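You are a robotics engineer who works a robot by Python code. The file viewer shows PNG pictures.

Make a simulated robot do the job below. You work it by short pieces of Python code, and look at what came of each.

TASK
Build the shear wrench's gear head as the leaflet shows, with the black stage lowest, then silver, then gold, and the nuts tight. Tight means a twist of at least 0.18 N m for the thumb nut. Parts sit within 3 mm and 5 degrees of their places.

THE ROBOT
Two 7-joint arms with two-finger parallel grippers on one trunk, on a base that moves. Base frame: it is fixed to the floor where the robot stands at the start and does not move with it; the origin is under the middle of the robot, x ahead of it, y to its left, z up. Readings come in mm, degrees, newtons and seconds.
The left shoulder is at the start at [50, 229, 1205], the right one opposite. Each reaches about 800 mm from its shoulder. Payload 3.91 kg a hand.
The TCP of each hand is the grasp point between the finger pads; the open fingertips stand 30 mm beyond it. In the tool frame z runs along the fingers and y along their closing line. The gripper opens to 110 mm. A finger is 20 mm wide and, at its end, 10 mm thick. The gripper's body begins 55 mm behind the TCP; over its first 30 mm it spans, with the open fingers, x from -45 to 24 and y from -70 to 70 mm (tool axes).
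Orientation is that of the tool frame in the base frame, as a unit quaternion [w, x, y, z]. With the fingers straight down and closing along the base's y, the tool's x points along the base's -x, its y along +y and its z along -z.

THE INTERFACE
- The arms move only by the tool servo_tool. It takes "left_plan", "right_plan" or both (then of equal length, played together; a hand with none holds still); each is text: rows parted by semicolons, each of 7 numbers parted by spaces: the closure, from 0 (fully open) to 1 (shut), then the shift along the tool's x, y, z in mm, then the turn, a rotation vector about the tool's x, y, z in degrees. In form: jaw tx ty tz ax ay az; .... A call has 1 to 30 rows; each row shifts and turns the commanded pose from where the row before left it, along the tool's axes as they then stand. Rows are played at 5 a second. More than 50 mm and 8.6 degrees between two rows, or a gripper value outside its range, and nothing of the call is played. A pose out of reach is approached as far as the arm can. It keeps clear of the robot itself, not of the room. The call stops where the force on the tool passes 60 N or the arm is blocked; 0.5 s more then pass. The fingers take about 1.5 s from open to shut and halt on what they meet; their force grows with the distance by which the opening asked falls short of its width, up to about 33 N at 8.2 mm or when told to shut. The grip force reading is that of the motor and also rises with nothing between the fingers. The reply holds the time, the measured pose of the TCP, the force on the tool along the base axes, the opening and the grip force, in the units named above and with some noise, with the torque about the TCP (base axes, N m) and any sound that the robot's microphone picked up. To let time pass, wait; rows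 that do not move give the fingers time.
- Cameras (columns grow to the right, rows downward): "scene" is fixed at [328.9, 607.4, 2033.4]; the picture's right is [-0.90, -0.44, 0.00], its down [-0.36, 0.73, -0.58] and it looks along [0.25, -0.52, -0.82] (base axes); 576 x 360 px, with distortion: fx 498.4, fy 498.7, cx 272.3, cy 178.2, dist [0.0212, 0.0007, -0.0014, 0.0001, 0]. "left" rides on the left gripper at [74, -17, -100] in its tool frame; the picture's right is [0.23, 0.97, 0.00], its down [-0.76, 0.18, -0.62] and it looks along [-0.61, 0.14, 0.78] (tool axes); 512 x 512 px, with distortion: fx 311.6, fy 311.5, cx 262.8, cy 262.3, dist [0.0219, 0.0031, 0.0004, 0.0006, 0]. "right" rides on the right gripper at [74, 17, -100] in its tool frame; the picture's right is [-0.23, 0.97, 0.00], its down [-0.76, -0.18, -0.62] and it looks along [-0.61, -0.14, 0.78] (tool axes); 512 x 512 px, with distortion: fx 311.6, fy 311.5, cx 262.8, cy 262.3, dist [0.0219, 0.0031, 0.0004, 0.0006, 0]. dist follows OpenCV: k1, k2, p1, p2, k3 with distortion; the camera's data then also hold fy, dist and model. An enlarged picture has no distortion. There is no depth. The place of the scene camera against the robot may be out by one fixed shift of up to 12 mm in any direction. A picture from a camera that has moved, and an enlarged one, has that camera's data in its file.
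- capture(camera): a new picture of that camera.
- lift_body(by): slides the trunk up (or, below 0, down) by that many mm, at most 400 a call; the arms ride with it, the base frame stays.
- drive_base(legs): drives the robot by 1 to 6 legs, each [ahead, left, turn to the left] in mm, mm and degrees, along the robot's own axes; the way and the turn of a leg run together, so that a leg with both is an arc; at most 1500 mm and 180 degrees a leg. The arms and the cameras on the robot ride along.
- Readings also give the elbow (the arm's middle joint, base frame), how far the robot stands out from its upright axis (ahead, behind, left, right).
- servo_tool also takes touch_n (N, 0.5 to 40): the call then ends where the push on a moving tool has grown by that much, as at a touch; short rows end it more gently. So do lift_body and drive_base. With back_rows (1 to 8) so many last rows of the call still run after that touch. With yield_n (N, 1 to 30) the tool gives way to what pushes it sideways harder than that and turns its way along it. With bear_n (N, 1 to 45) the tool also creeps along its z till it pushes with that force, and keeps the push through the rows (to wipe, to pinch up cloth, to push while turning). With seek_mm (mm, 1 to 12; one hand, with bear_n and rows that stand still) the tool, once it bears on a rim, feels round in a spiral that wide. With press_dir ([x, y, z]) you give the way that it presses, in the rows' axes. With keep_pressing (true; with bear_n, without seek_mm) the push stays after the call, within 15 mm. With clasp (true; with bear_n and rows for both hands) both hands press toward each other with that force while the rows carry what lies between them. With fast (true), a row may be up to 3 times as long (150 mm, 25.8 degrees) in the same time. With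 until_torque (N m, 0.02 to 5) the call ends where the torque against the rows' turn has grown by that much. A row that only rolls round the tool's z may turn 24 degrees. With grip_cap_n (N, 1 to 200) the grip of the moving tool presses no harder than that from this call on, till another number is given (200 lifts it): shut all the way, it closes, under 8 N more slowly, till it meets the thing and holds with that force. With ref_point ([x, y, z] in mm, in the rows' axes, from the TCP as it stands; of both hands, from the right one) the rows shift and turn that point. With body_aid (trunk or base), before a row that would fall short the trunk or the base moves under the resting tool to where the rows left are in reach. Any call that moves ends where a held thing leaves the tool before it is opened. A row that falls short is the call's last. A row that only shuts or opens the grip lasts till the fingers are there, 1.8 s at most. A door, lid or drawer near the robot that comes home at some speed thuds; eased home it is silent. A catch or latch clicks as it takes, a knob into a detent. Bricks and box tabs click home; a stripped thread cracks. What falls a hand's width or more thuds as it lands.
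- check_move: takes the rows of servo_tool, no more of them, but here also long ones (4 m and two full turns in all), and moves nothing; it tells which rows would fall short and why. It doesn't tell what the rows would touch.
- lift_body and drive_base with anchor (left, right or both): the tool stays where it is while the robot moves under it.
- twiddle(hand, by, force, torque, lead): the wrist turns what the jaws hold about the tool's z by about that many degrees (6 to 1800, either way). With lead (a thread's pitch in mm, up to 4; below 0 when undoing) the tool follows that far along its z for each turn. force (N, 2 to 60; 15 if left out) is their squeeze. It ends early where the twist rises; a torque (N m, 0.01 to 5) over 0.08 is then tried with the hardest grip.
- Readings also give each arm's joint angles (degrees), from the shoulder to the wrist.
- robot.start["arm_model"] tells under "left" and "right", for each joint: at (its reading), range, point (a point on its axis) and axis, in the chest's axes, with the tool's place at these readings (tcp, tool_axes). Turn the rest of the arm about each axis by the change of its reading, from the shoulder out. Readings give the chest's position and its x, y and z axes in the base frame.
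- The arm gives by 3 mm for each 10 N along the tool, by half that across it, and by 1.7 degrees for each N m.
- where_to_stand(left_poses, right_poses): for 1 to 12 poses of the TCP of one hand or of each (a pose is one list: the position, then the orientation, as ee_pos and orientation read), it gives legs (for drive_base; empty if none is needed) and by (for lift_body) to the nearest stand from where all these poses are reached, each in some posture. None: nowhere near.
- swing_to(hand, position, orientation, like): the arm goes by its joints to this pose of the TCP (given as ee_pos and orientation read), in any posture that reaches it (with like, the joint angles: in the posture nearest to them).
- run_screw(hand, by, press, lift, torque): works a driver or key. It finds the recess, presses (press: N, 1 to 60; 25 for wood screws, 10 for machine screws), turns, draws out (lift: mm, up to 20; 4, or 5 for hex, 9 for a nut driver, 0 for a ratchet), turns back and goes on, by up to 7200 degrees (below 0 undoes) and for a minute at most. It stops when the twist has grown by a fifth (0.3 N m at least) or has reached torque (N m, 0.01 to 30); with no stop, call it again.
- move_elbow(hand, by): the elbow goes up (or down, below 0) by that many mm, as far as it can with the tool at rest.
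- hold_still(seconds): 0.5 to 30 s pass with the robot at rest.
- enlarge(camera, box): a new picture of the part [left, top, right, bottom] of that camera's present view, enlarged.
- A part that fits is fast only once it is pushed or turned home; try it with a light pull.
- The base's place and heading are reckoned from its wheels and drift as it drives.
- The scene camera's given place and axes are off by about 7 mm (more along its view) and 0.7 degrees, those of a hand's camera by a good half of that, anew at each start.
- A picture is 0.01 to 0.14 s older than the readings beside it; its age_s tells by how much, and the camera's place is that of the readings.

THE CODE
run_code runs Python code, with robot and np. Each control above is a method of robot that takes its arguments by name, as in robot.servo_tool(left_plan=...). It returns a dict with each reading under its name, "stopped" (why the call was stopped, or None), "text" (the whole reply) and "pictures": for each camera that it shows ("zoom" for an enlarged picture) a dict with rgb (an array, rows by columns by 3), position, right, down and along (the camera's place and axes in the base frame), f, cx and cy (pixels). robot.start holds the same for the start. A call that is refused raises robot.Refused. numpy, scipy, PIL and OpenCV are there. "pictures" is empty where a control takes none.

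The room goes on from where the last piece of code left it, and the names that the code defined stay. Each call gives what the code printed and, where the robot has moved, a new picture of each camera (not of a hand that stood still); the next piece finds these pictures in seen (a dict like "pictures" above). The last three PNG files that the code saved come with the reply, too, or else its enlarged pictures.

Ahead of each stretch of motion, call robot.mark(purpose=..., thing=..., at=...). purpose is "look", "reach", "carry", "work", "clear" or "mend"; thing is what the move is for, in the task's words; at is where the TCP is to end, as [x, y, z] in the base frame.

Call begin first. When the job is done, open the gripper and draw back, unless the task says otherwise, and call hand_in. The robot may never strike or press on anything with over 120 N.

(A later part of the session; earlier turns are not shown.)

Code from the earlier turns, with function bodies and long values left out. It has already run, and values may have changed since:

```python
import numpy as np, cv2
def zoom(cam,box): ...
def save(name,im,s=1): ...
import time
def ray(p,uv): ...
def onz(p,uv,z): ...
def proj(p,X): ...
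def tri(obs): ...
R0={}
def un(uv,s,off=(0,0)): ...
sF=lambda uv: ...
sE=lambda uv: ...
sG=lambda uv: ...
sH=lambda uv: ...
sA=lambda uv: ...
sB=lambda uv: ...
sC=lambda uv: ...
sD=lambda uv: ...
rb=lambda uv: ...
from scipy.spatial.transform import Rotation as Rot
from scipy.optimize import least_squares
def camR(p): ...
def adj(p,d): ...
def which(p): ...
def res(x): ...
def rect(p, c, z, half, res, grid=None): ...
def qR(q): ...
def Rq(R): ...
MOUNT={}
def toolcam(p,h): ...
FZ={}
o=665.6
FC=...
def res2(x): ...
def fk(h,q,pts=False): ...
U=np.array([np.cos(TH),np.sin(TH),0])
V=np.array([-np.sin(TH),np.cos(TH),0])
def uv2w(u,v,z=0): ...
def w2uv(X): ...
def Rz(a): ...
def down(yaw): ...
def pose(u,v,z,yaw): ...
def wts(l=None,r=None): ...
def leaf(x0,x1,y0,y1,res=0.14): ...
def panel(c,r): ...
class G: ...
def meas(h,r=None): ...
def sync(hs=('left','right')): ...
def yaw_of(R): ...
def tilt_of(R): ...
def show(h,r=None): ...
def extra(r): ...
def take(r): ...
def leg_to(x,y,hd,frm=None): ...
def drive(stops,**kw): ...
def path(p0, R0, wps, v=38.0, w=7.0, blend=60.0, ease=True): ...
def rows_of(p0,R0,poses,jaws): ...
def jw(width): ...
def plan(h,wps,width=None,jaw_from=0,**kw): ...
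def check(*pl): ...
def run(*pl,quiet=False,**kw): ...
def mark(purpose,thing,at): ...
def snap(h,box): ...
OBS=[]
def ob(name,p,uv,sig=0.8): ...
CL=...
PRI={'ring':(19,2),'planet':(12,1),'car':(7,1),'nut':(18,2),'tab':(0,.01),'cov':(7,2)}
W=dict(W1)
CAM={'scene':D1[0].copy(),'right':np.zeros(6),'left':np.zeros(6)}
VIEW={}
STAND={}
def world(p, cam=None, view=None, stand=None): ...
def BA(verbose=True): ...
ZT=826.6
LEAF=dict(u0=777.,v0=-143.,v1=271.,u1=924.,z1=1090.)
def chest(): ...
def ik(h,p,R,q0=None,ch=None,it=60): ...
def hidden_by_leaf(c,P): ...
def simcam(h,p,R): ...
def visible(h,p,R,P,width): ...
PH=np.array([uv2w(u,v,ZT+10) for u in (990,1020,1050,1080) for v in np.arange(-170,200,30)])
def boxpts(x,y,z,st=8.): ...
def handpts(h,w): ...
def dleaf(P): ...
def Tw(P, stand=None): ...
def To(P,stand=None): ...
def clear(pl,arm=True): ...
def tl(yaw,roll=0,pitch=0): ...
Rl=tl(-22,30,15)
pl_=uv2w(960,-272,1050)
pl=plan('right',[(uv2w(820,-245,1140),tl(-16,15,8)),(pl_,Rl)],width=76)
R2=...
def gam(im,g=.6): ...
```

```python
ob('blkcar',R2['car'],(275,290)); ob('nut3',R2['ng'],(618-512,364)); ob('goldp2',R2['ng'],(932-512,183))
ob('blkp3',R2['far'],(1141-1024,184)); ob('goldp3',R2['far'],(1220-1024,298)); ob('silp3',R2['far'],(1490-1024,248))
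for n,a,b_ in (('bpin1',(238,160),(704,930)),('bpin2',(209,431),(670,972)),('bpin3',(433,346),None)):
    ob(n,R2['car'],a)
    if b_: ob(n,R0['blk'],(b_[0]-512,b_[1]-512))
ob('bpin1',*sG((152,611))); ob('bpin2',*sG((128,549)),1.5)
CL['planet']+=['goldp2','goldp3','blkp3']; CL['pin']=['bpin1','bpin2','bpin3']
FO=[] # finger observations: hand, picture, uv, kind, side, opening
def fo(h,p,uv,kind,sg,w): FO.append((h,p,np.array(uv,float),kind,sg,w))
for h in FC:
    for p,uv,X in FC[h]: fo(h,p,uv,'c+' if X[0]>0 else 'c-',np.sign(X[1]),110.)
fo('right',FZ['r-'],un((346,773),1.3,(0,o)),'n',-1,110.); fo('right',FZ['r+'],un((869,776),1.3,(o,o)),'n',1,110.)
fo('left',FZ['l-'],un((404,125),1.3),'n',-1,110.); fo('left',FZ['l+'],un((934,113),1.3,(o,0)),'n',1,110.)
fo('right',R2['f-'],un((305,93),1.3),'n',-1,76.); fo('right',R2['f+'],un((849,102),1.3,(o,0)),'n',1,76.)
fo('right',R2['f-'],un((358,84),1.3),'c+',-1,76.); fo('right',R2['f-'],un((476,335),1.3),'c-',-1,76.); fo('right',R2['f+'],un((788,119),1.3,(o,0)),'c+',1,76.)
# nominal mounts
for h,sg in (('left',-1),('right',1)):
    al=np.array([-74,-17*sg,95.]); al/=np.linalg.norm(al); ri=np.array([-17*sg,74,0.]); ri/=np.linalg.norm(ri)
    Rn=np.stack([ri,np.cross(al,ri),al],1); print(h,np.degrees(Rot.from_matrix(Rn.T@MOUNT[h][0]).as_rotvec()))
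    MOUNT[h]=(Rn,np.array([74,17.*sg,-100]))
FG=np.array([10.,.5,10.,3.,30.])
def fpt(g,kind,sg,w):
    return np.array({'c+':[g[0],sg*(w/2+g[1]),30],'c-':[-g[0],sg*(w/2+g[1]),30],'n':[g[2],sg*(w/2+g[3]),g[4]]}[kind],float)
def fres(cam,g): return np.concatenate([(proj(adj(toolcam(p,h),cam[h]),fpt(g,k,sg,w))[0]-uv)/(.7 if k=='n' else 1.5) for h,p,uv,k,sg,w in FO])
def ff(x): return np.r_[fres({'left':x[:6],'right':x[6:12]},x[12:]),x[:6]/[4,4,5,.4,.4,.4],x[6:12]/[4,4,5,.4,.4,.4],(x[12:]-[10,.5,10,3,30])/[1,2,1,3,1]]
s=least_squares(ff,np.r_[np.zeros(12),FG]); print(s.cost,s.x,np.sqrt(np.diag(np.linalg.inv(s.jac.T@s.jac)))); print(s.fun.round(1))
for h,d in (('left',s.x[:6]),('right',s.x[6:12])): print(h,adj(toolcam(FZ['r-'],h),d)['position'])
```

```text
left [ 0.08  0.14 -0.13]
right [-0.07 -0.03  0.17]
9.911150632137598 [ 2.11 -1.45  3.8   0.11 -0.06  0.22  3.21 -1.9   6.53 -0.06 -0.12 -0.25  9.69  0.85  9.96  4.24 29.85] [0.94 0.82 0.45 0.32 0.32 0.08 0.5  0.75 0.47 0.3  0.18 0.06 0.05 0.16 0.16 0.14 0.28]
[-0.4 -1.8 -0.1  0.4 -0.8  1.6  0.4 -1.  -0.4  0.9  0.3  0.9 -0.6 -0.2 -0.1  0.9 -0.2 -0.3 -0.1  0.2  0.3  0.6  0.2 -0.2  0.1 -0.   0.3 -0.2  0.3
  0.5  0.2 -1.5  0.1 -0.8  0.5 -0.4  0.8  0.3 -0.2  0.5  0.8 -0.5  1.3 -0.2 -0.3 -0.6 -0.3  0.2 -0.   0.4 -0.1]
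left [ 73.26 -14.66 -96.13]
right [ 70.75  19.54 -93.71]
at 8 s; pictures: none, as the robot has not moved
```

```python
CAMP={'left':(s.x[:6].copy(),np.array([.9,.8,1.,.32,.32,.1])),'right':(s.x[6:12].copy(),np.array([.6,.7,1.,.3,.2,.08]))}
FG=s.x[12:].copy()
def BA(verbose=True):
    pts=sorted({o_[0] for o_ in OBS}); views=sorted({(o_[1]['h'],o_[1]['clock']) for o_ in OBS if o_[1]['h']!='scene'}); stands=sorted({o_[1]['stand'] for o_ in OBS if o_[1]['h']!='scene'}-{0})
    cls={n:c for c,l in CL.items() for n in l}; cn=list(CL)
    for n in pts:
        if n not in W:
            o_=[a for a in OBS if a[0]==n][0]; W[n]=onz(world(o_[1]),o_[2],840)
    x0=[];ix={}
    def add(k,v): ix[k]=slice(len(x0),len(x0)+len(v)); x0.extend(v)
    for h in CAM: add(('c',h),CAM[h])
    add('fg',FG); add('dz',[0.])
    for v in views: add(('v',v),VIEW.get(v,np.zeros(6)))
    for s_ in stands: add(('s',s_),STAND.get(s_,np.zeros(3)))
    for n in pts: add(('p',n),W[n][:2] if n in cls else W[n])
    for c in cn: add(('z',c),[np.mean([W[n][2] for n in CL[c] if n in W])])
    def PX(x,n): return np.r_[x[ix['p',n]],x[ix['z',cls[n]]]] if n in cls else x[ix['p',n]]
    groups={}
    for o_ in OBS: groups.setdefault(id(o_[1]),[]).append(o_)
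    def f(x):
        r=[]
        for g in groups.values():
            p=g[0][1];h=p['h']
            q=world(p,x[ix['c',h]]) if h=='scene' else world(p,x[ix['c',h]],x[ix['v',(h,p['clock'])]],x[ix['s',p['stand']]] if p['stand'] else np.zeros(3))
            r.append(((proj(q,np.array([PX(x,o_[0]) for o_ in g]))-np.array([o_[2] for o_ in g]))/np.array([[o_[3]] for o_ in g])).ravel())
        r.append(x[ix['c','scene']]/[8,8,12,.6,.6,.6])
        for h in ('left','right'): r.append(x[ix['c',h]]/[4,4,5,.4,.4,.4])
        r.append(fres({h:x[ix['c',h]] for h in ('left','right')},x[ix['fg']])); r.append((x[ix['fg']]-[10,.5,10,3,30])/[1,2,1,3,1]); r.append(x[ix['dz']])
        for v in views: r.append(x[ix['v',v]]/[1.2,1.2,1.2,.1,.1,.1])
        for s_ in stands: r.append(x[ix['s',s_]]/([4,4,.4] if s_==1 else [30,30,2]))
        for c,(m,sg) in PRI.items(): r.append((x[ix['z',c]]-x[ix['z','tab']]-m)/sg)
        return np.concatenate(r)
    s=least_squares(f,np.array(x0),loss='soft_l1',f_scale=2.,max_nfev=12); x=s.x
    cov=np.linalg.pinv(s.jac.T@s.jac); sd=np.sqrt(np.diag(cov))
    for h in CAM: CAM[h]=x[ix['c',h]]
    FG[:]=x[ix['fg']]
    for v in views: VIEW[v]=x[ix['v',v]]
    for s_ in stands: STAND[s_]=x[ix['s',s_]]
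    for n in pts: W[n]=PX(x,n)
    G.ZC={c:float(x[ix['z',c]][0]) for c in cn}
    if verbose:
        print('cost',s.cost,'n',len(s.fun),FG)
        for h in CAM: print(h,CAM[h],sd[ix['c',h]])
        for v in views: print(v,VIEW[v])
        print(STAND); print({c:(round(float(x[ix['z',c]][0]),2),round(float(sd[ix['z',c]][0]),2)) for c in cn})
        rr=s.fun[:2*len(OBS)].reshape(-1,2); ol=[o_ for g in groups.values() for o_ in g]
        print([(o_[0],o_[1]['h'],o_[1]['clock'],e.round(1)) for o_,e in zip(ol,rr) if np.abs(e).max()>2.5])
t0=time.time(); BA(); print(time.time()-t0)
for n in ('blkcar','bpin1','bpin2','bpin3','nut3','goldp2','blkp3','goldp3','silp3','nut2','nut1','peg','tip F','tip L','tip R'): print(n,W[n],w2uv(W[n]))
for n in ('bpin1','bpin2','bpin3'):
    d=W[n]-W['blkcar']; print(np.hypot(*d[:2]),np.degrees(np.arctan2(d[1],d[0])))
for n in ('tip F','tip L','tip R'):
    d=W[n]-W['peg']; print(np.hypot(*d[:2]),np.degrees(np.arctan2(d[1],d[0])))
```

```text
cost 371.17527598511003 n 293 [ 9.96  2.67 10.7   5.64 28.96]
scene [-4.45 -0.83 -3.08 -0.59 -0.81 -0.21] [3.26 2.74 3.99 0.11 0.13 0.11]
right [ 2.23 -0.21  1.59  0.3   0.27 -0.25] [0.67 0.42 1.17 0.15 0.22 0.06]
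left [ 0.87 -1.1  -0.3   0.04  0.39  0.35] [0.64 0.45 1.07 0.16 0.21 0.06]
('left', 0.0) [-0.19 -0.43 -0.1  -0.22 -0.45  0.1 ]
('left', 4.9) [-0.02  0.8  -0.82 -0.23 -0.23  0.14]
('right', 0.0) [-0.46  0.16  1.37 -0.04 -0.73 -0.09]
('right', 4.9) [-1.    0.2  -0.95 -0.03 -0.63 -0.34]
('right', 7.8) [-0.31 -0.12  0.32 -0.12 -0.48 -0.48]
{1: array([-2.63, -1.05,  0.14])}
{'bolt': (836.58, 2.17), 'tip': (960.76, 1.79), 'ring': (845.86, 2.16), 'cov': (833.74, 2.24), 'planet': (838.51, 2.13), 'car': (833.44, 2.19), 'sun': (845.75, 2.1), 'nut': (844.21, 2.67), 'tab': (826.54, 2.22), 'pin': (841.1, 2.42)}
[('bpin1', 'scene', 0.0, array([2.6, 3.7])), ('ringR2', 'right', 0.0, array([1.4, 2.7])), ('bpin1', 'right', 0.0, array([-1., -8.])), ('bpin2', 'right', 0.0, array([-0.1, -7.4])), ('blkcar', 'right', 7.8, array([18.7, 11.2])), ('nut3', 'right', 7.8, array([21.5,  2.9])), ('goldp2', 'right', 7.8, array([-7.8, -4.9])), ('blkp3', 'right', 7.8, array([-7.7, -1.1])), ('goldp3', 'right', 7.8, array([-7.5, -0.9])), ('silp3', 'right', 7.8, array([22.9,  5.5]))]
6.344068765640259
blkcar [ 817.25 -590.55  833.44] [ 975.51 -255.05]
bpin1 [ 796.49 -584.2   841.1 ] [ 953.85 -256.64]
bpin2 [ 819.87 -612.48  841.1 ] [ 985.87 -274.55]
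bpin3 [ 832.33 -578.36  841.1 ] [ 985.15 -238.23]
nut3 [ 912.11 -592.12  844.21] [1064.51 -222.21]
goldp2 [ 930.33 -516.13  838.51] [1054.01 -144.77]
blkp3 [ 972.18 -291.42  838.51] [1011.78   79.87]
goldp3 [1024.11 -261.69  838.51] [1049.43  126.36]
silp3 [1099.09 -138.08  838.51] [1074.64  268.72]
nut2 [1028.32 -146.57  844.21] [1011.73  235.21]
nut1 [1125.13  -70.8   844.21] [1074.59  340.87]
peg [ 612.15 -257.93  883.43] [663.99 -19.1 ]
tip F [ 653.   -273.8   960.76] [707.82 -19.13]
tip L [ 605.69 -214.2   960.76] [642.16  19.33]
tip R [ 577.74 -285.13  960.76] [641.75 -56.91]
21.71609619206897 162.99072215320513
22.0853261338766 -83.19711617601759
19.390222137584686 38.96369568855257
43.82957094451839 -21.228884211098443
44.20523978468788 98.3949249379707
43.86116092301742 -141.66782581077044
at 8 s; pictures: none, as the robot has not moved
```

```python
import inspect
_ls=least_squares
def least_squares(f,x0,**kw):
    if kw.pop('max_nfev',None) and kw.get('loss'):
        x0=_ls(f,x0,method='lm').x; kw['max_nfev']=15
    return _ls(f,x0,**kw)
t0=time.time(); BA(); print(time.time()-t0)
for n in ('blkcar','bpin1','bpin2','bpin3','nut3','goldp2','blkp3','goldp3','silp3','nut2','nut1','peg','tip F','tip L','tip R'): print(n,W[n],w2uv(W[n]))
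for n in ('bpin1','bpin2','bpin3'):
    d=W[n]-W['blkcar']; print(np.hypot(*d[:2]),np.degrees(np.arctan2(d[1],d[0])))
for n in ('tip F','tip L','tip R'):
    d=W[n]-W['peg']; print(np.hypot(*d[:2]),np.degrees(np.arctan2(d[1],d[0])))
```

```text
cost 32.54319814717468 n 293 [ 9.67  0.85  9.95  4.25 29.82]
scene [-7.61  1.49 -0.26 -0.67 -0.82 -0.27] [2.93 2.38 3.33 0.09 0.11 0.09]
right [ 3.64 -0.91  6.73  0.34 -0.27 -0.35] [0.27 0.32 0.46 0.13 0.1  0.04]
left [ 1.51 -1.96  3.73 -0.1   0.14  0.26] [0.45 0.33 0.43 0.12 0.15 0.05]
('left', 0.0) [ 0.19 -0.22 -0.1  -0.02 -0.02  0.11]
('left', 4.9) [ 0.44  1.26  0.04 -0.04 -0.    0.18]
('right', 0.0) [-0.21 -0.18  1.01 -0.03  0.   -0.09]
('right', 4.9) [-1.42 -0.2  -0.55  0.01 -0.03 -0.14]
('right', 7.8) [ 0.29 -0.47 -0.17  0.05  0.03 -0.05]
{1: array([-2.74,  0.83,  0.18])}
{'bolt': (831.84, 1.54), 'tip': (955.95, 1.22), 'ring': (841.25, 1.54), 'cov': (828.89, 1.62), 'planet': (833.05, 1.5), 'car': (829.34, 1.54), 'sun': (840.9, 1.49), 'nut': (838.31, 1.67), 'tab': (821.64, 1.62), 'pin': (839.38, 1.54)}
[]
10.38610053062439
blkcar [ 819.15 -585.77  829.34] [ 975.54 -249.9 ]
bpin1 [ 799.8  -578.67  839.38] [ 954.93 -250.28]
bpin2 [ 823.04 -606.85  839.38] [ 986.79 -268.15]
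bpin3 [ 835.63 -572.86  839.38] [ 986.24 -231.91]
nut3 [ 914.7  -589.06  838.31] [1065.81 -218.41]
goldp2 [ 938.43 -508.89  833.05] [1058.95 -135.09]
blkp3 [ 981.81 -279.27  833.05] [1016.35   94.68]
goldp3 [1034.86 -248.81  833.05] [1054.8   142.26]
silp3 [1101.53 -134.55  833.05] [1075.64  272.9 ]
nut2 [1031.12 -143.82  838.31] [1013.34  238.79]
nut1 [1127.96  -67.92  838.31] [1076.19  344.58]
peg [ 614.51 -254.93  878.59] [665.11 -15.45]
tip F [ 655.4  -270.94  955.95] [709.02 -15.6 ]
tip L [ 608.15 -211.41  955.95] [643.44  22.82]
tip R [ 580.21 -282.34  955.95] [643.04 -53.41]
20.6098393104227 159.84900280539915
21.43783150124822 -79.54806620978948
20.934509640003082 38.065327885963555
43.91206814489767 -21.3902588629158
43.979901386299034 98.31528881040799
43.91015971006183 -141.3704707436611
at 8 s; pictures: none, as the robot has not moved
```

```python
ZT=G.ZC['tab']; LEAF.update(u0=778.,v0=-142.,v1=275.,u1=925.,z1=1086.)
c=To(W['blkcar']); yw=-20.7
pl=plan('right',[(np.array([c[0],c[1],ZT+32.5+40]),down(yw))])
clear(pl); check(pl)
run(pl)
print(G.r['chest position'])
```

```text
right clear: hand-leaflet 56 arm-leaflet 58 hand-base 218 ik err 0.1 q [  75.   40.  -82.   40.  -96.   80. -166.]
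right 6 rows: every row is in reach
right p [ 820.1 -587.1  892.8] uv [ 976.9 -250.8] yaw -20.73 tilt [ 0.09 -0.13] F [0.4, 0.8, -0.1] M [-0.03, 0.01, 0.02] w 76.0 0.1 | cmd-p [ 0.72 -0.15  1.34] q [  74   41  -81   41  -97   80 -166] stop None
[287.2, -87.9, 1202.7]
at 9 s; pictures: scene, right
```

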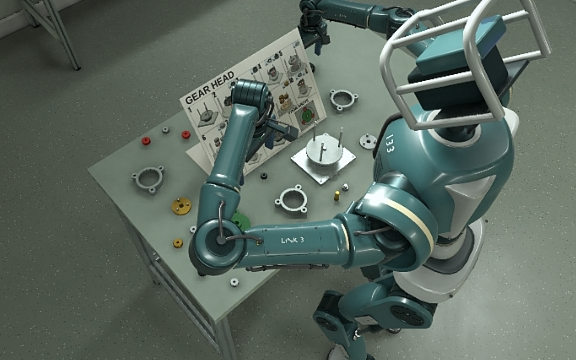

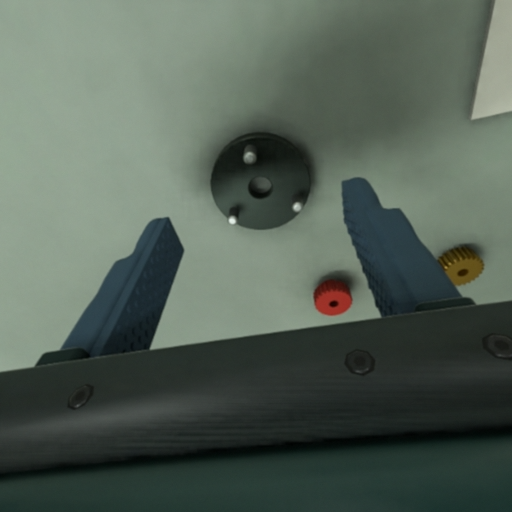

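```python
from scipy.ndimage import map_coordinates, gaussian_filter
from scipy.optimize import minimize
def toolR(p): return camR(p)@MOUNT[p['h']][0].T
def local(p):
    # picture posed at the commanded TCP place with the measured turn and the fitted mount
    h=p['h']; Rn,tc=MOUNT[h]; Rt=toolR(p); d=CAM[h]; q=dict(p)
    q['position']=p['cmd']+Rt@(tc+Rn@d[:3]); Rc=Rt@Rn@Rot.from_rotvec(np.radians(d[3:])).as_matrix()
    q['right'],q['down'],q['along']=Rc.T; q['Rt']=Rt; return q
_snap=snap
def snap(h,box):
    z=_snap(h,box)
    if h!='scene': z['cmd']=G.cmd[h][0].copy()
    return z
def look(h,X,rad):
    # enlarged picture round the point X (command frame), rad mm each way
    p,R=G.cmd[h]; q=dict(robot.start['pictures'][h]); Rn,tc=MOUNT[h]; d=CAM[h]
    q['position']=p+R@(tc+Rn@d[:3]); q['right'],q['down'],q['along']=(R@Rn@Rot.from_rotvec(np.radians(d[3:])).as_matrix()).T
    X=np.asarray(X,float); a=np.linspace(0,6.3,24); uv=proj(q,X+rad*np.c_[np.cos(a),np.sin(a),0*a])
    m=(uv.max(0)+uv.min(0))/2; s=min(max((uv.max(0)-uv.min(0)).max()/2,40),255)
    m=np.clip(m,s,511-s); return local(snap(h,[m[0]-s,m[1]-s,m[0]+s,m[1]+s]))
def circ(c,r,n=72,a0=0,a1=360):
    a=np.radians(np.linspace(a0,a1,n,endpoint=False)); return np.c_[c[0]+r*np.cos(a),c[1]+r*np.sin(a),np.full(n,c[2])],np.c_[-np.sin(a),np.cos(a),0*a]
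def cat(L): return np.vstack([l[0] for l in L]),np.vstack([l[1] for l in L])
def prep(p):
    if 'g' not in p: p['g']=[gaussian_filter((p['rgb'][...,k]/255.)**.6*255,.7) for k in range(3)]
    return p['g']
def fingermask(p,P):
    if p['h']=='scene' or 'Rt' not in p: return np.ones(len(P),bool)
    o_=(p['position']-p['cmd'])@p['Rt']; d=(P-p['position'])@p['Rt']; Pz=d[:,2]+o_[2]; ok=np.ones(len(P),bool); w=p['w']
    for z in np.r_[np.arange(-54,30,2.),30.2]:
        X=o_+d*((z-o_[2])/d[:,2:3]); th=11 if z>12 else 19
        ok&=~((z<Pz)&(np.abs(X[:,0])<10.8)&(np.abs(X[:,1])>w/2-.3)&(np.abs(X[:,1])<w/2+th))
    X=o_+d*((-55-o_[2])/d[:,2:3]); return ok&(X[:,0]>24.5)
def edges(p,P,T,s):
    uv=proj(p,P); t=proj(p,P+.01*T)-uv; t/=np.linalg.norm(t,axis=1)[:,None]+1e-12; n=np.c_[t[:,1],-t[:,0]]
    k=np.arange(-s-1,s+1.01,.5); Q=uv[:,None,None,:]+k[None,:,None,None]*n[:,None,None,:]+np.array([-1.,0,1])[None,None,:,None]*t[:,None,None,:]
    I=np.stack([map_coordinates(g,[Q[...,1],Q[...,0]],order=1,mode='nearest').mean(2) for g in prep(p)],-1)
    g=np.linalg.norm(I[:,2:]-I[:,:-2],axis=2); k=k[1:-1]
    pk=np.zeros_like(g,bool); pk[:,1:-1]=(g[:,1:-1]>=g[:,2:])&(g[:,1:-1]>g[:,:-2])
    sc=np.sqrt(g)*pk*np.exp(-.5*(k/(s*.8))**2); i=np.clip(sc.argmax(1),1,len(k)-2); j=np.arange(len(P))
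    a,b,c=g[j,i-1],g[j,i],g[j,i+1]; off=k[i]+.5*np.clip(.5*(a-c)/(a-2*b+c-1e-9),-1,1)
    H_,W_=p['rgb'].shape[:2]
    ok=(sc.max(1)>0)&(b>1.5)&(uv[:,0]>3)&(uv[:,0]<W_-4)&(uv[:,1]>3)&(uv[:,1]<H_-4)&fingermask(p,P)
    return uv+off[:,None]*n,n,np.sqrt(np.clip(b/8,0,1))*ok
def efit(ps,model,x0,free,ss=(8,5,3,2,2),prior=None):
    # model(x,p)->(P,T); x: dict of numbers
    if not isinstance(ps,list): ps=[ps]
    x=dict(x0); free=free.split() if isinstance(free,str) else free
    for s in ss:
        E=[edges(p,*model(x,p),s) for p in ps]
        def f(v):
            y=dict(x); y.update(zip(free,v))
            r=[((proj(p,model(y,p)[0])-e[0])*e[1]).sum(1)*e[2] for p,e in zip(ps,E)]
            if prior: r.append(np.array([(y[k]-m)/sg for k,(m,sg) in prior.items()]))
            return np.concatenate(r)
        s_=_ls(f,[x[k] for k in free],loss='cauchy',f_scale=max(s/5,.5),diff_step=None,max_nfev=15); x.update(zip(free,map(float,s_.x)))
    w=np.concatenate([e[2] for e in E]); r=s_.fun[:len(w)][w>0]/w[w>0]
    x['_q']=(int((w>0).sum()),len(w),round(float((np.abs(r)<.8).mean()),2)); return x
def fmt(x): return {k:(round(v,2) if isinstance(v,float) else v) for k,v in x.items()}
def over(p,PT,s=2,g=.7,col=(255,0,255)):
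    im=cv2.resize(gam(p['rgb'],g),None,fx=s,fy=s,interpolation=cv2.INTER_CUBIC)
    P=PT[0]; P=P[fingermask(p,P)]
    for u in (proj(p,P)+.5)*s-.5:
        if np.abs(u).max()<5000: cv2.circle(im,(int(round(u[0]*4)),int(round(u[1]*4))),4,col,-1,cv2.LINE_AA,2)
    return im
def pol(r,a): return r*np.array([np.cos(np.radians(a)),np.sin(np.radians(a)),0])
def azim(p,c): d=p['position']-c; return np.degrees(np.arctan2(d[1],d[0]))
def m_car(x,p):
    c=np.array([x['x'],x['y'],x['z']]); a=x.setdefault('_az',{}).setdefault(id(p),azim(p,c))
    L=[circ(c,x['R']-x['ch'],60,a-70,a+70),circ(c,x['R']-x['ch'],80,a+120,a+240),circ(c-[0,0,x['t']-x['ch']],x['R'],50,a-60,a+60),circ(c,x['rh'],40)]
    for k in range(3): L.append(circ(c+pol(x['rp'],x['a']+120*k)+[0,0,x['hp']],x['rt'],20))
    return cat(L)
p=look('right',To(W['blkcar']),34); G.p=p
c=To(W['blkcar']); x0=dict(x=c[0],y=c[1],z=c[2],R=27.5,ch=.5,t=7.5,rh=6.3,rp=21.,a=39.5,hp=10.,rt=1.8)
save('a.png',over(p,m_car(x0,p)))
```

```text
at 9 s; pictures: a.png
```

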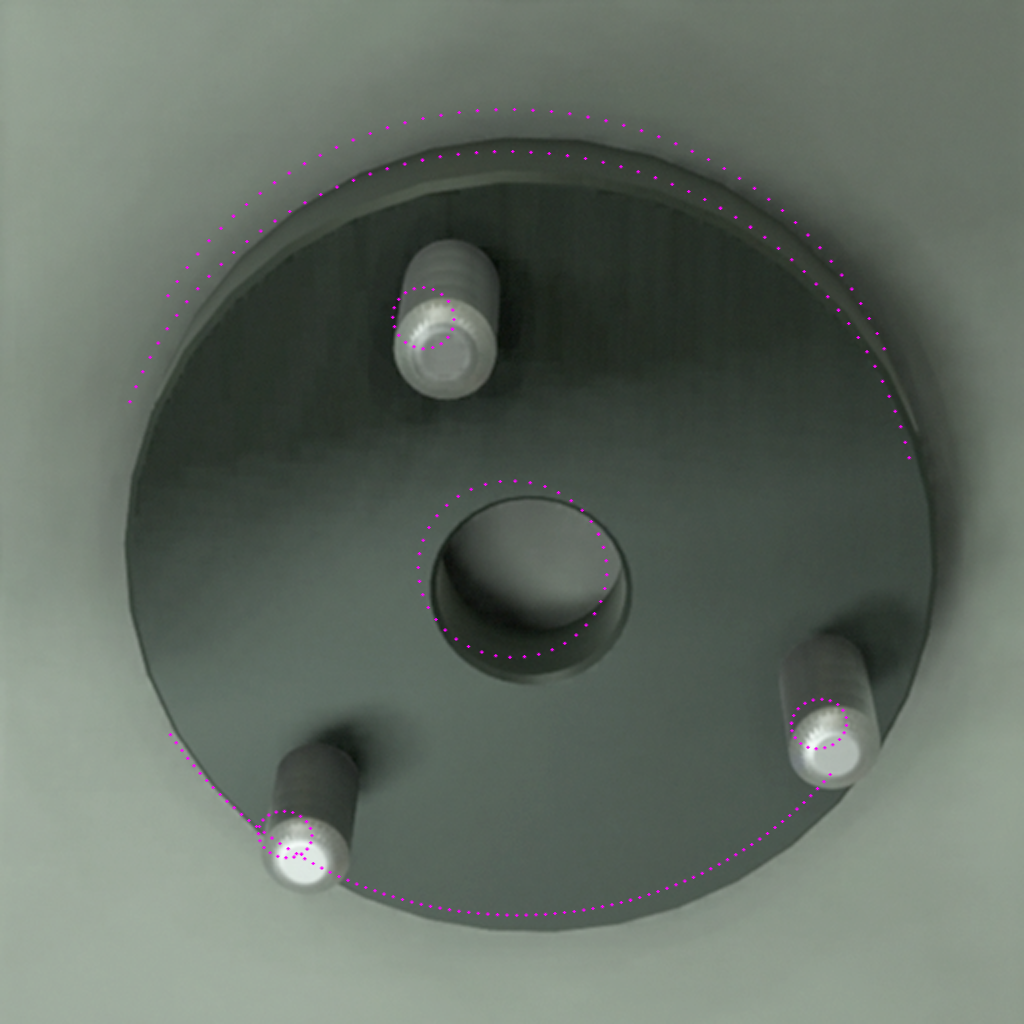

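```python
def gradmap(p,sg):
    key='gm%g'%sg
    if key not in p:
        I=(p['rgb']/255.)**.6*255
        gx=np.stack([gaussian_filter(I[...,k],sg,order=(0,1)) for k in range(3)],-1); gy=np.stack([gaussian_filter(I[...,k],sg,order=(1,0)) for k in range(3)],-1)
        p[key]=((gx*gx).sum(2),(gx*gy).sum(2),(gy*gy).sum(2))
    return p[key]
def escore(p,P,T,sg=1.5):
    uv=proj(p,P); t=proj(p,P+.01*T)-uv; t/=np.linalg.norm(t,axis=1)[:,None]+1e-12
    a,b,c=[map_coordinates(g,[uv[:,1],uv[:,0]],order=1,mode='constant') for g in gradmap(p,sg)]
    gn=np.maximum(a*t[:,1]**2-2*b*t[:,0]*t[:,1]+c*t[:,0]**2,0); gt=np.maximum(a+c-gn,0)
    return gn**.25-gt**.25
def coarse(p,model,x0,rng=4.,st=.25,extra=None,sg=1.5):
    best=(-1e9,None); g=np.arange(-rng,rng+1e-6,st); D=np.stack(np.meshgrid(g,g,[0.],indexing='ij'),-1).reshape(-1,3)
    for e in (extra or [{}]):
        x=dict(x0); x.update(e); P,T=model(x,p); m=fingermask(p,P); P,T=P[m],T[m]
        sc=escore(p,(P[None]+D[:,None]).reshape(-1,3),np.tile(T,(len(D),1)),sg).reshape(len(D),-1).mean(1); i=sc.argmax()
        if sc[i]>best[0]: x['x']+=D[i,0]; x['y']+=D[i,1]; best=(sc[i],x)
    return best[1]
def fmt(x): return {k:(round(float(v),2) if isinstance(v,(float,np.floating)) else v) for k,v in x.items() if k!='_az'}
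def m_car(x,p):
    c=np.array([x['x'],x['y'],x['z']]); a=x.setdefault('_az',{}).setdefault(id(p),azim(p,c))
    L=[circ(c,x['R']-x['ch'],40,a-60,a+60),circ(c-[0,0,x['ch']],x['R'],80,a+85,a+275),circ(c-[0,0,x['t']-x['ch']],x['R'],50,a-60,a+60),circ(c,x['rh'],40)]
    for k in range(3):
        q=c+pol(x['rp'],x['a']+120*k); L+=[circ(q+[0,0,x['hp']],x['rt'],16),circ(q+[0,0,x['hp']-x['hc']],x['r'],20),circ(q,x['r'],8,a-70,a+70)]
    return cat(L)
x0=dict(x=c[0],y=c[1],z=c[2],R=27.5,ch=.5,t=7.5,rh=6.6,rp=21.,a=39.5,hp=10.,rt=1.6,r=3.,hc=1.4)
x=coarse(p,m_car,x0); x=efit(p,m_car,x,'x y a R rh',(6,4)); x=efit(p,m_car,x,'x y z a R rh t hp rt r hc ch',(5,4,3,2,2)); print(fmt(x)); XC=x
save('a.png',over(p,m_car(x,p)))
print(G.cmd['right'][0],tilt_of(p['Rt']),yaw_of(p['Rt']))
```

```text
{'x': 822.93, 'y': -587.19, 'z': 828.93, 'R': 27.32, 'ch': 0.52, 't': 7.97, 'rh': 6.83, 'rp': 21.0, 'a': 39.47, 'hp': 11.12, 'rt': 1.72, 'r': 2.98, 'hc': 2.8, '_q': (322, 342, 0.84)}
[ 820.82 -587.25  894.14] [ 0.16 -0.06] -21.024609713100666
at 9 s; pictures: a.png
```

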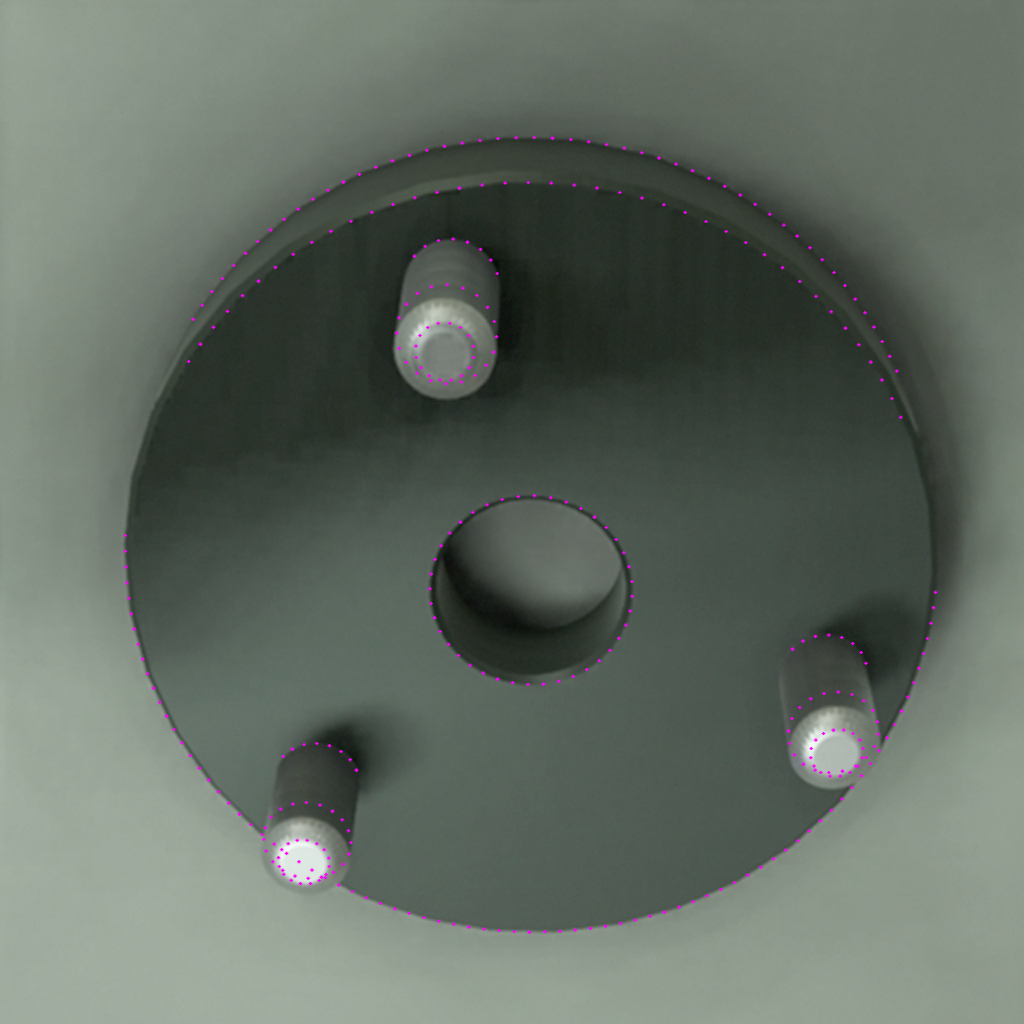

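```python
x=dict(XC); x['hc']=1.2; x=efit(p,m_car,x,'x y z a R rh t hp rt r hc',(3,2,2)); print(fmt(x)); XC=x
def grip(h,width=0,n=1,**kw):
    pl=dict(h=h,poses=[G.cmd[h]]*n,jaws=[jw(width)]*n); return run(pl,**kw)
g=np.array([x['x'],x['y'],x['z']-7.8+32.5]); R=G.cmd['right'][1]
mark('reach','black carrier',g)
run(plan('right',[(g+[0,0,22],R),(g,R)],width=64,v=18,blend=8))
grip('right')
p=look('right',[x['x'],x['y'],x['z']],34); x2=coarse(p,m_car,x); x2=efit(p,m_car,x2,'x y z a',(5,3,2,2)); print(fmt(x2),yaw_of(p['Rt']),tilt_of(p['Rt']))
def intool(p,x): return (np.array([x['x'],x['y'],x['z']])-p['cmd'])@p['Rt']
print(intool(p,x2))
save('a.png',over(p,m_car(x2,p),1.5))
```

```text
{'x': 823.15, 'y': -587.35, 'z': 828.36, 'R': 27.42, 'ch': 0.52, 't': 8.0, 'rh': 6.86, 'rp': 21.0, 'a': 39.48, 'hp': 11.18, 'rt': 1.75, 'r': 3.01, 'hc': 0.66, '_q': (335, 342, 0.89)}
right p [ 821.8 -587.7  851.6] uv [ 978.7 -250.7] yaw -20.73 tilt [ 0.09 -0.13] F [-0.9, -0.3, 0.2] M [-0.04, -0.01, 0.03] w 64.0 0.1 | cmd-p [1.35 0.35 1.46] q [  71   36  -81   33  -96   75 -170] stop None
right p [ 821.9 -587.6  851.8] uv [ 978.8 -250.6] yaw -20.73 tilt [ 0.09 -0.13] F [0.07, 0.25, 0.08] M [0.01, 0.03, 0.03] w 54.5 32.9 | cmd-p [1.25 0.25 1.26] q [  71   36  -81   33  -96   75 -170] stop None
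{'x': 823.24, 'y': -587.53, 'z': 828.25, 'R': 27.42, 'ch': 0.52, 't': 8.0, 'rh': 6.86, 'rp': 21.0, 'a': 39.4, 'hp': 11.18, 'rt': 1.75, 'r': 3.01, 'hc': 0.66, '_q': (328, 342, 0.86)} -20.95122636312507 [ 0.11 -0.16]
[-0.08 -0.08 24.8 ]
at 12 s; pictures: scene, right, a.png
```

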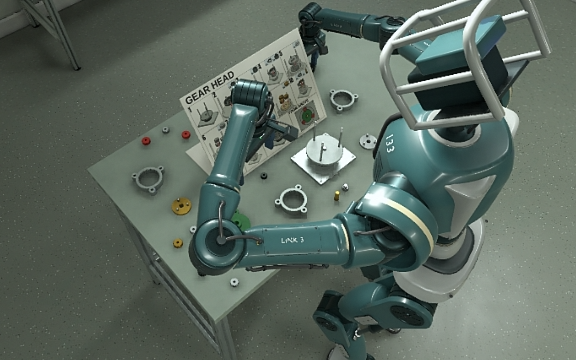

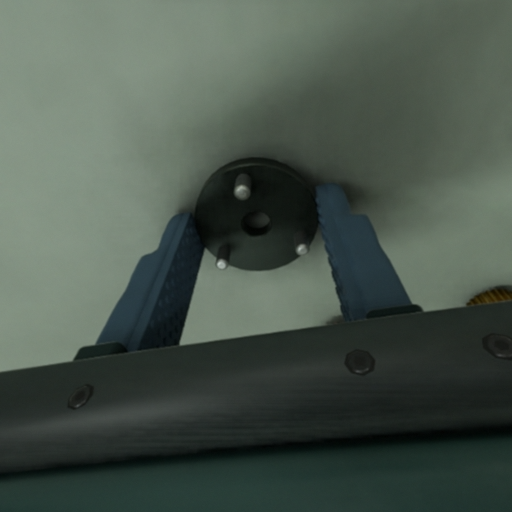

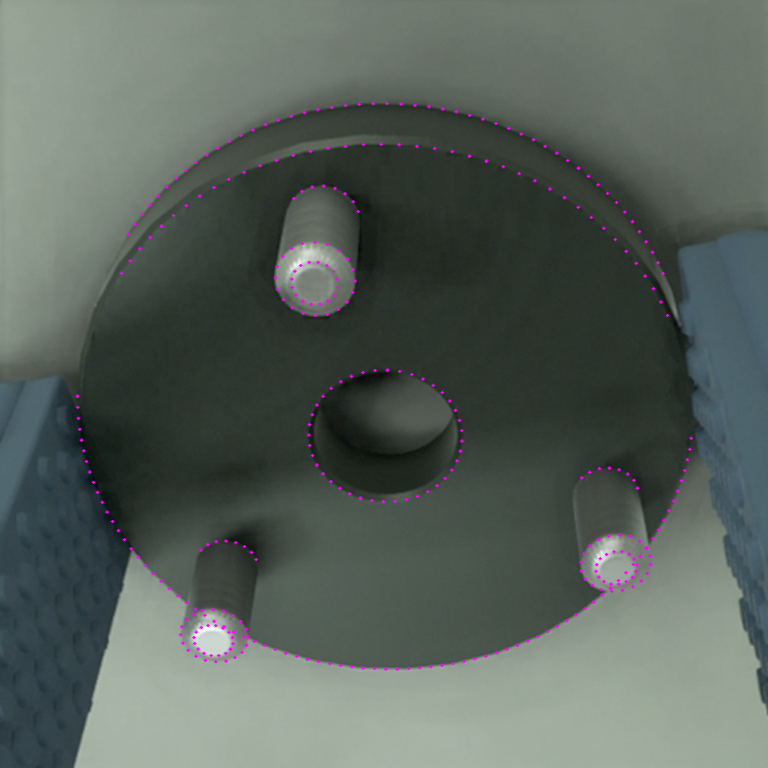

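```python
G.held=dict(t=intool(p,x2),a=x2['a']-yaw_of(p['Rt']))
c=To(W['peg']); p0,R0_=G.cmd['right']; R=down(-21.9)
pl=plan('right',[(p0+[-6,0,70],R0_),(uv2w(790,-215,1020),R),(np.r_[c[:2],1025],R),(np.r_[c[:2],c[2]+10+32.8],R)],blend=30)
clear(pl); check(pl)
print(np.array([np.r_[a[0][:2]-c[:2],a[0][2]] for a in pl['poses'][-7:]]))
```

```text
right clear: hand-leaflet 13 arm-leaflet 56 hand-base 0 ik err 0.1 q [  72.   42.  -89.  123. -107.   88.  -84.]
right 18 rows: every row is in reach
[[  16.53  -91.67 1023.01]
 [  10.07  -55.82 1023.79]
 [   3.74  -20.74 1023.76]
 [   0.28   -1.57 1007.22]
 [   0.      0.    972.41]
 [   0.      0.    935.97]
 [   0.      0.    921.39]]
at 12 s; pictures: scene
```

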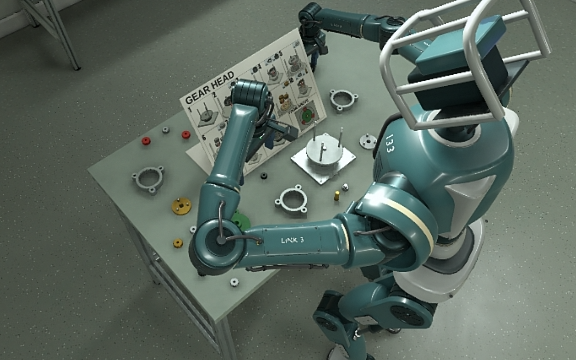

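```python
def then(pl,wps,width=None,**kw):
    p0,R0=pl['poses'][-1]; ps=path(p0,R0,wps,**kw); j=pl['jaws'][-1] if width is None else jw(width)
    return dict(h=pl['h'],poses=pl['poses']+ps,jaws=pl['jaws']+[j]*len(ps))
pl=plan('right',[(p0+[-8,-2,70],R0_),(uv2w(780,-250,1015),R),(np.r_[c[:2],1025],R),(np.r_[c[:2],1000],R)],blend=30)
clear(pl)
pl=then(pl,[(np.r_[c[:2],c[2]+10+32.8],R)],v=22)
mark('carry','black carrier',np.r_[c[:2],904])
run(pl)
p=look('right',np.r_[c[:2],872],62); G.p=p
pc=look('right',G.cmd['right'][0]-[0,0,24.8],34)
save('a.png',cv2.resize(gam(p['rgb'],.8),None,fx=2,fy=2,interpolation=cv2.INTER_CUBIC))
```

```text
right clear: hand-leaflet 37 arm-leaflet 59 hand-base 14 ik err 0.1 q [ 80.  43. -81. 126. -95.  96. -82.]
right p [ 616.7 -256.6  920.1] uv [667.8 -16.2] yaw -21.68 tilt [-0.09  0.13] F [0.7, -0.6, -1.7] M [0.0, -0.02, 0.05] w 54.5 32.7 | cmd-p [0.54 0.84 1.29] q [  70   43  -87  123 -108   89  -84] stop None
at 16 s; pictures: scene, right, a.png
```

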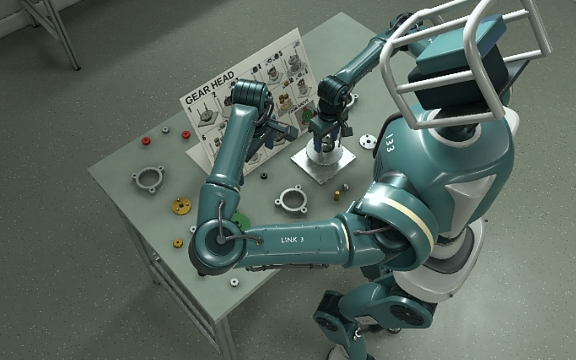

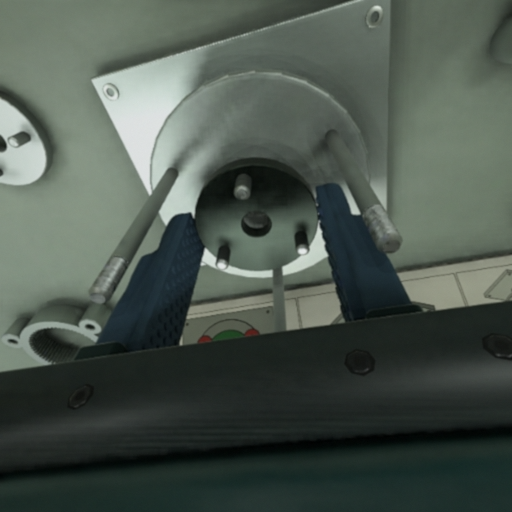

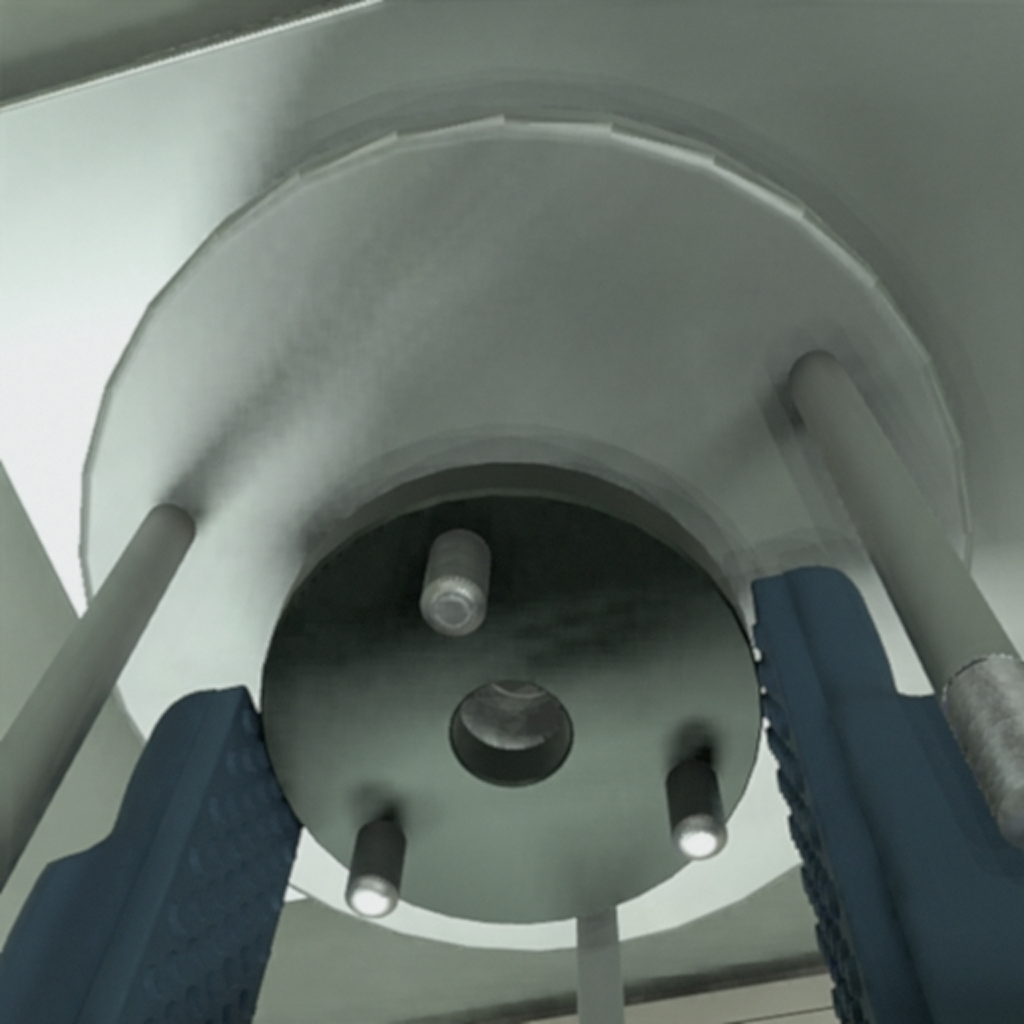

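```python
def line(a,b,n): 
    a=np.array(a,float);b=np.array(b,float); t=np.linspace(0,1,n)[:,None]; return a+t*(b-a),np.tile((b-a)/np.linalg.norm(b-a),(n,1))
def sil(p,c,r,z0,z1,n):
    d=p['position']-c; D=np.hypot(d[0],d[1]); a=np.degrees(np.arctan2(d[1],d[0])); b=np.degrees(np.arccos(min(r/D,1)))
    return [line(c+pol(r,a+s*b)+[0,0,z0],c+pol(r,a+s*b)+[0,0,z1],n) for s in (1,-1)]
def tiltit(x,c,PT):
    if 'tx' not in x: return PT
    R=Rot.from_rotvec(np.radians([x['tx'],x['ty'],0])).as_matrix(); return (PT[0]-c)@R.T+c,PT[1]@R.T
FIX=dict(Rr=44.,r=3.,Ht=85.,rt=1.9,bu=57.,bv=67.,hb=39.,rb=4.3,pu=64.,pv=74.,hp=40.,Rd=58.,hpeg=7.5,rpeg=4.8,ou=0.,ov=0.,oa=0.)
def m_fix(x,p):
    c=np.array([x['x'],x['y'],x['z']]); L=[]; z0=x.get('z0',2.)
    for k in range(3):
        q=c+pol(x['Rr'],x['a']+120*k)
        if z0<66: L+=sil(p,q,x['r'],z0,68,14)
        if x.get('tips',1): L.append(circ(q+[0,0,x['Ht']],x['rt'],20))
    Ra=Rz(x['a']+x['oa']); f=lambda u,v,z:c+Ra@np.array([u+x['ou'],v+x['ov'],z])
    for su in (1,-1):
        for sv in (1,-1): L.append(circ(f(su*x['bu'],sv*x['bv'],-x['hb']),x['rb'],20))
    if x.get('peg'): L.append(circ(c+[0,0,x['hpeg']],x['rpeg'],24))
    P,T=cat(L)
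    return tiltit(x,c,(P,T))
def unhide(model,occ):
    # occ: list of upright cylinders (x,y,r,z0,z1) that hide points; the mask is fixed at first use
    cache={}
    def m(x,p):
        P,T=model(x,p)
        if id(p) not in cache:
            o_=p['position']; ok=np.ones(len(P),bool)
            for cx,cy,r,za,zb in occ:
                for z in np.linspace(za,zb,max(2,int((zb-za)/1.5))):
                    X=o_+(P-o_)*((z-o_[2])/(P[:,2:3]-o_[2])); ok&=~((z>P[:,2]+.3)&(np.hypot(X[:,0]-cx,X[:,1]-cy)<r))
            cache[id(p)]=ok
        k=cache[id(p)]; return P[k],T[k]
    return m
xh=dict(XC); t=G.cmd['right'][0]+pc['Rt']@G.held['t']; xh.update(x=t[0],y=t[1],z=t[2],a=yaw_of(pc['Rt'])+G.held['a'],_az={})
xh=efit(pc,m_car,xh,'x y z a',(4,3,2,2)); print(fmt(xh),intool(pc,xh),xh['a']-yaw_of(pc['Rt']),G.held)
PF=[local(snap('right',b)) for b in ([75,60,205,190],[75,190,205,320],[300,0,430,130],[300,130,430,260],[230,220,340,330])]
x0=dict(FIX,x=c[0],y=c[1],z=c[2]-7.5,a=-21.6,tx=0.,ty=0.)
mm=unhide(m_fix,[(xh['x'],xh['y'],28,xh['z']-8,xh['z']+11),(c[0],c[1],58,c[2]-12,c[2]-7.5)])
save('a.png',np.vstack([np.hstack([over(q,mm(x0,q),1) for q in PF[:3]]),np.hstack([over(q,mm(x0,q),1) for q in PF[3:]+PF[:1]])]))
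```

```text
{'x': 617.39, 'y': -255.88, 'z': 896.47, 'R': 27.42, 'ch': 0.52, 't': 8.0, 'rh': 6.86, 'rp': 21.0, 'a': 38.4, 'hp': 11.18, 'rt': 1.75, 'r': 3.01, 'hc': 0.66, '_q': (327, 342, 0.81)} [-0.19 -0.09 24.92] 60.381834118449376 {'t': array([-0.08, -0.08, 24.8 ]), 'a': np.float64(60.35351464759292)}
at 16 s; pictures: a.png
```

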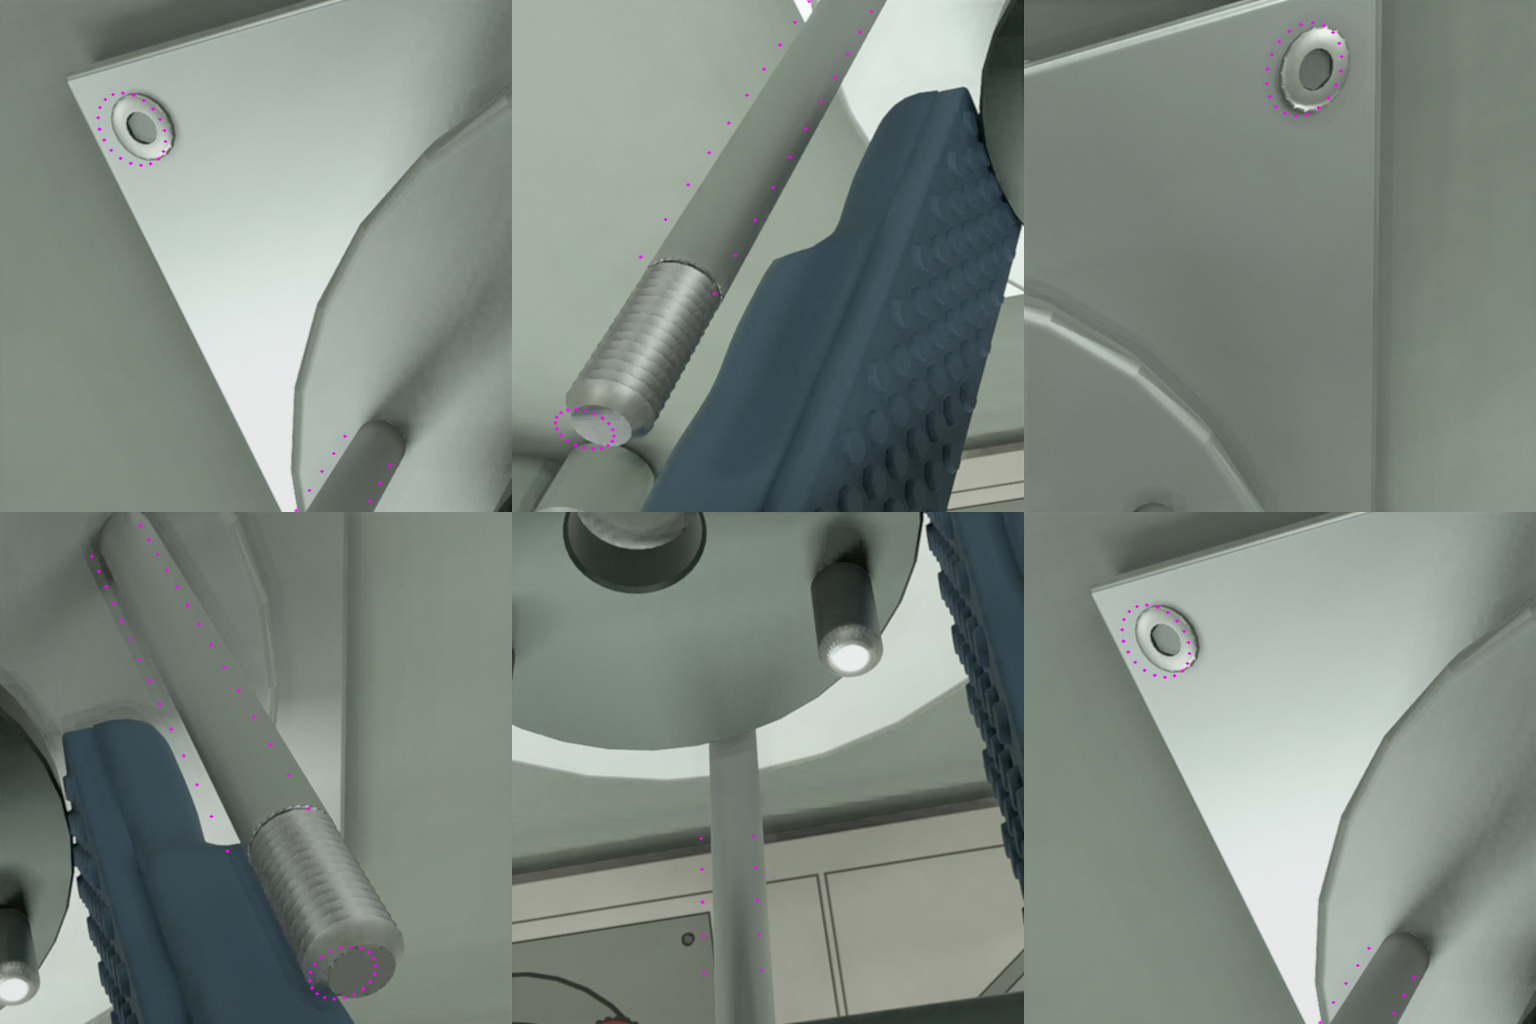

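```python
def coarse(ps,model,x0,rng=4.,st=.25,extra=None,sg=1.5):
    if not isinstance(ps,list): ps=[ps]
    best=(-1e9,None); g=np.arange(-rng,rng+1e-6,st); D=np.stack(np.meshgrid(g,g,[0.],indexing='ij'),-1).reshape(-1,3)
    for e in (extra or [{}]):
        x=dict(x0); x.update(e); sc=0
        for p in ps:
            P,T=model(x,p); uv=proj(p,P); m=fingermask(p,P)&(uv>-30).all(1)&(uv<540).all(1); P,T=P[m],T[m]
            if len(P): sc=sc+escore(p,(P[None]+D[:,None]).reshape(-1,3),np.tile(T,(len(D),1)),sg).reshape(len(D),-1).sum(1)
        i=sc.argmax()
        if sc[i]>best[0]: x['x']+=D[i,0]; x['y']+=D[i,1]; best=(sc[i],x)
    return best[1]
def m_fix(x,p):
    c=np.array([x['x'],x['y'],x['z']]); L=[]; z0=x.get('z0',0.)
    for k in range(3):
        q=c+pol(x['Rr'],x['a']+120*k); a=x.setdefault('_az',{}).setdefault((id(p),k),azim(p,q))
        if z0<62: L+=sil(p,q,x['r'],z0+2,66,20)
        if z0==0: L.append(circ(q,x['r'],10,a-60,a+60))
        if x.get('tips',1): L.append(circ(q+[0,0,x['Ht']],x['rt'],24))
    Ra=Rz(x['a']+x['oa']); f=lambda u,v,z:c+Ra@np.array([u+x['ou'],v+x['ov'],z])
    for su in (1,-1):
        for sv in (1,-1): L.append(circ(f(su*x['bu'],sv*x['bv'],-x['hb']),x['rb'],24))
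    if x.get('peg'): L.append(circ(c+[0,0,x['hpeg']],x['rpeg'],24))
    return tiltit(x,c,cat(L))
mm=unhide(m_fix,[(xh['x'],xh['y'],28,xh['z']-8,xh['z']),(c[0],c[1],58,c[2]-12,c[2]-9)])
x0['rb']=3.9
xf=coarse(PF,mm,x0,3,.25,sg=2.5); xf=efit(PF,mm,xf,'x y z a',(10,8,6)); print(fmt(xf))
xf=efit(PF,mm,xf,'x y z a tx ty r Ht rt hb rb bv',(6,5,4,3,2,2)); print(fmt(xf))
save('a.png',np.hstack([over(q,mm(xf,q),1) for q in (PF[0],PF[1],PF[3])]))
```

```text
{'Rr': 44.0, 'r': 3.0, 'Ht': 85.0, 'rt': 1.9, 'bu': 57.0, 'bv': 67.0, 'hb': 39.0, 'rb': 3.9, 'pu': 64.0, 'pv': 74.0, 'hp': 40.0, 'Rd': 58.0, 'hpeg': 7.5, 'rpeg': 4.8, 'ou': 0.0, 'ov': 0.0, 'oa': 0.0, 'x': 617.82, 'y': -254.75, 'z': 870.94, 'a': -21.71, 'tx': 0.0, 'ty': 0.0, '_q': (216, 1470, 0.74)}
{'Rr': 44.0, 'r': 2.98, 'Ht': 84.95, 'rt': 1.98, 'bu': 57.0, 'bv': 66.97, 'hb': 39.27, 'rb': 3.78, 'pu': 64.0, 'pv': 74.0, 'hp': 40.0, 'Rd': 58.0, 'hpeg': 7.5, 'rpeg': 4.8, 'ou': 0.0, 'ov': 0.0, 'oa': 0.0, 'x': 617.83, 'y': -254.71, 'z': 871.0, 'a': -21.66, 'tx': 0.08, 'ty': -0.04, '_q': (215, 1470, 0.95)}
at 16 s; pictures: a.png
```

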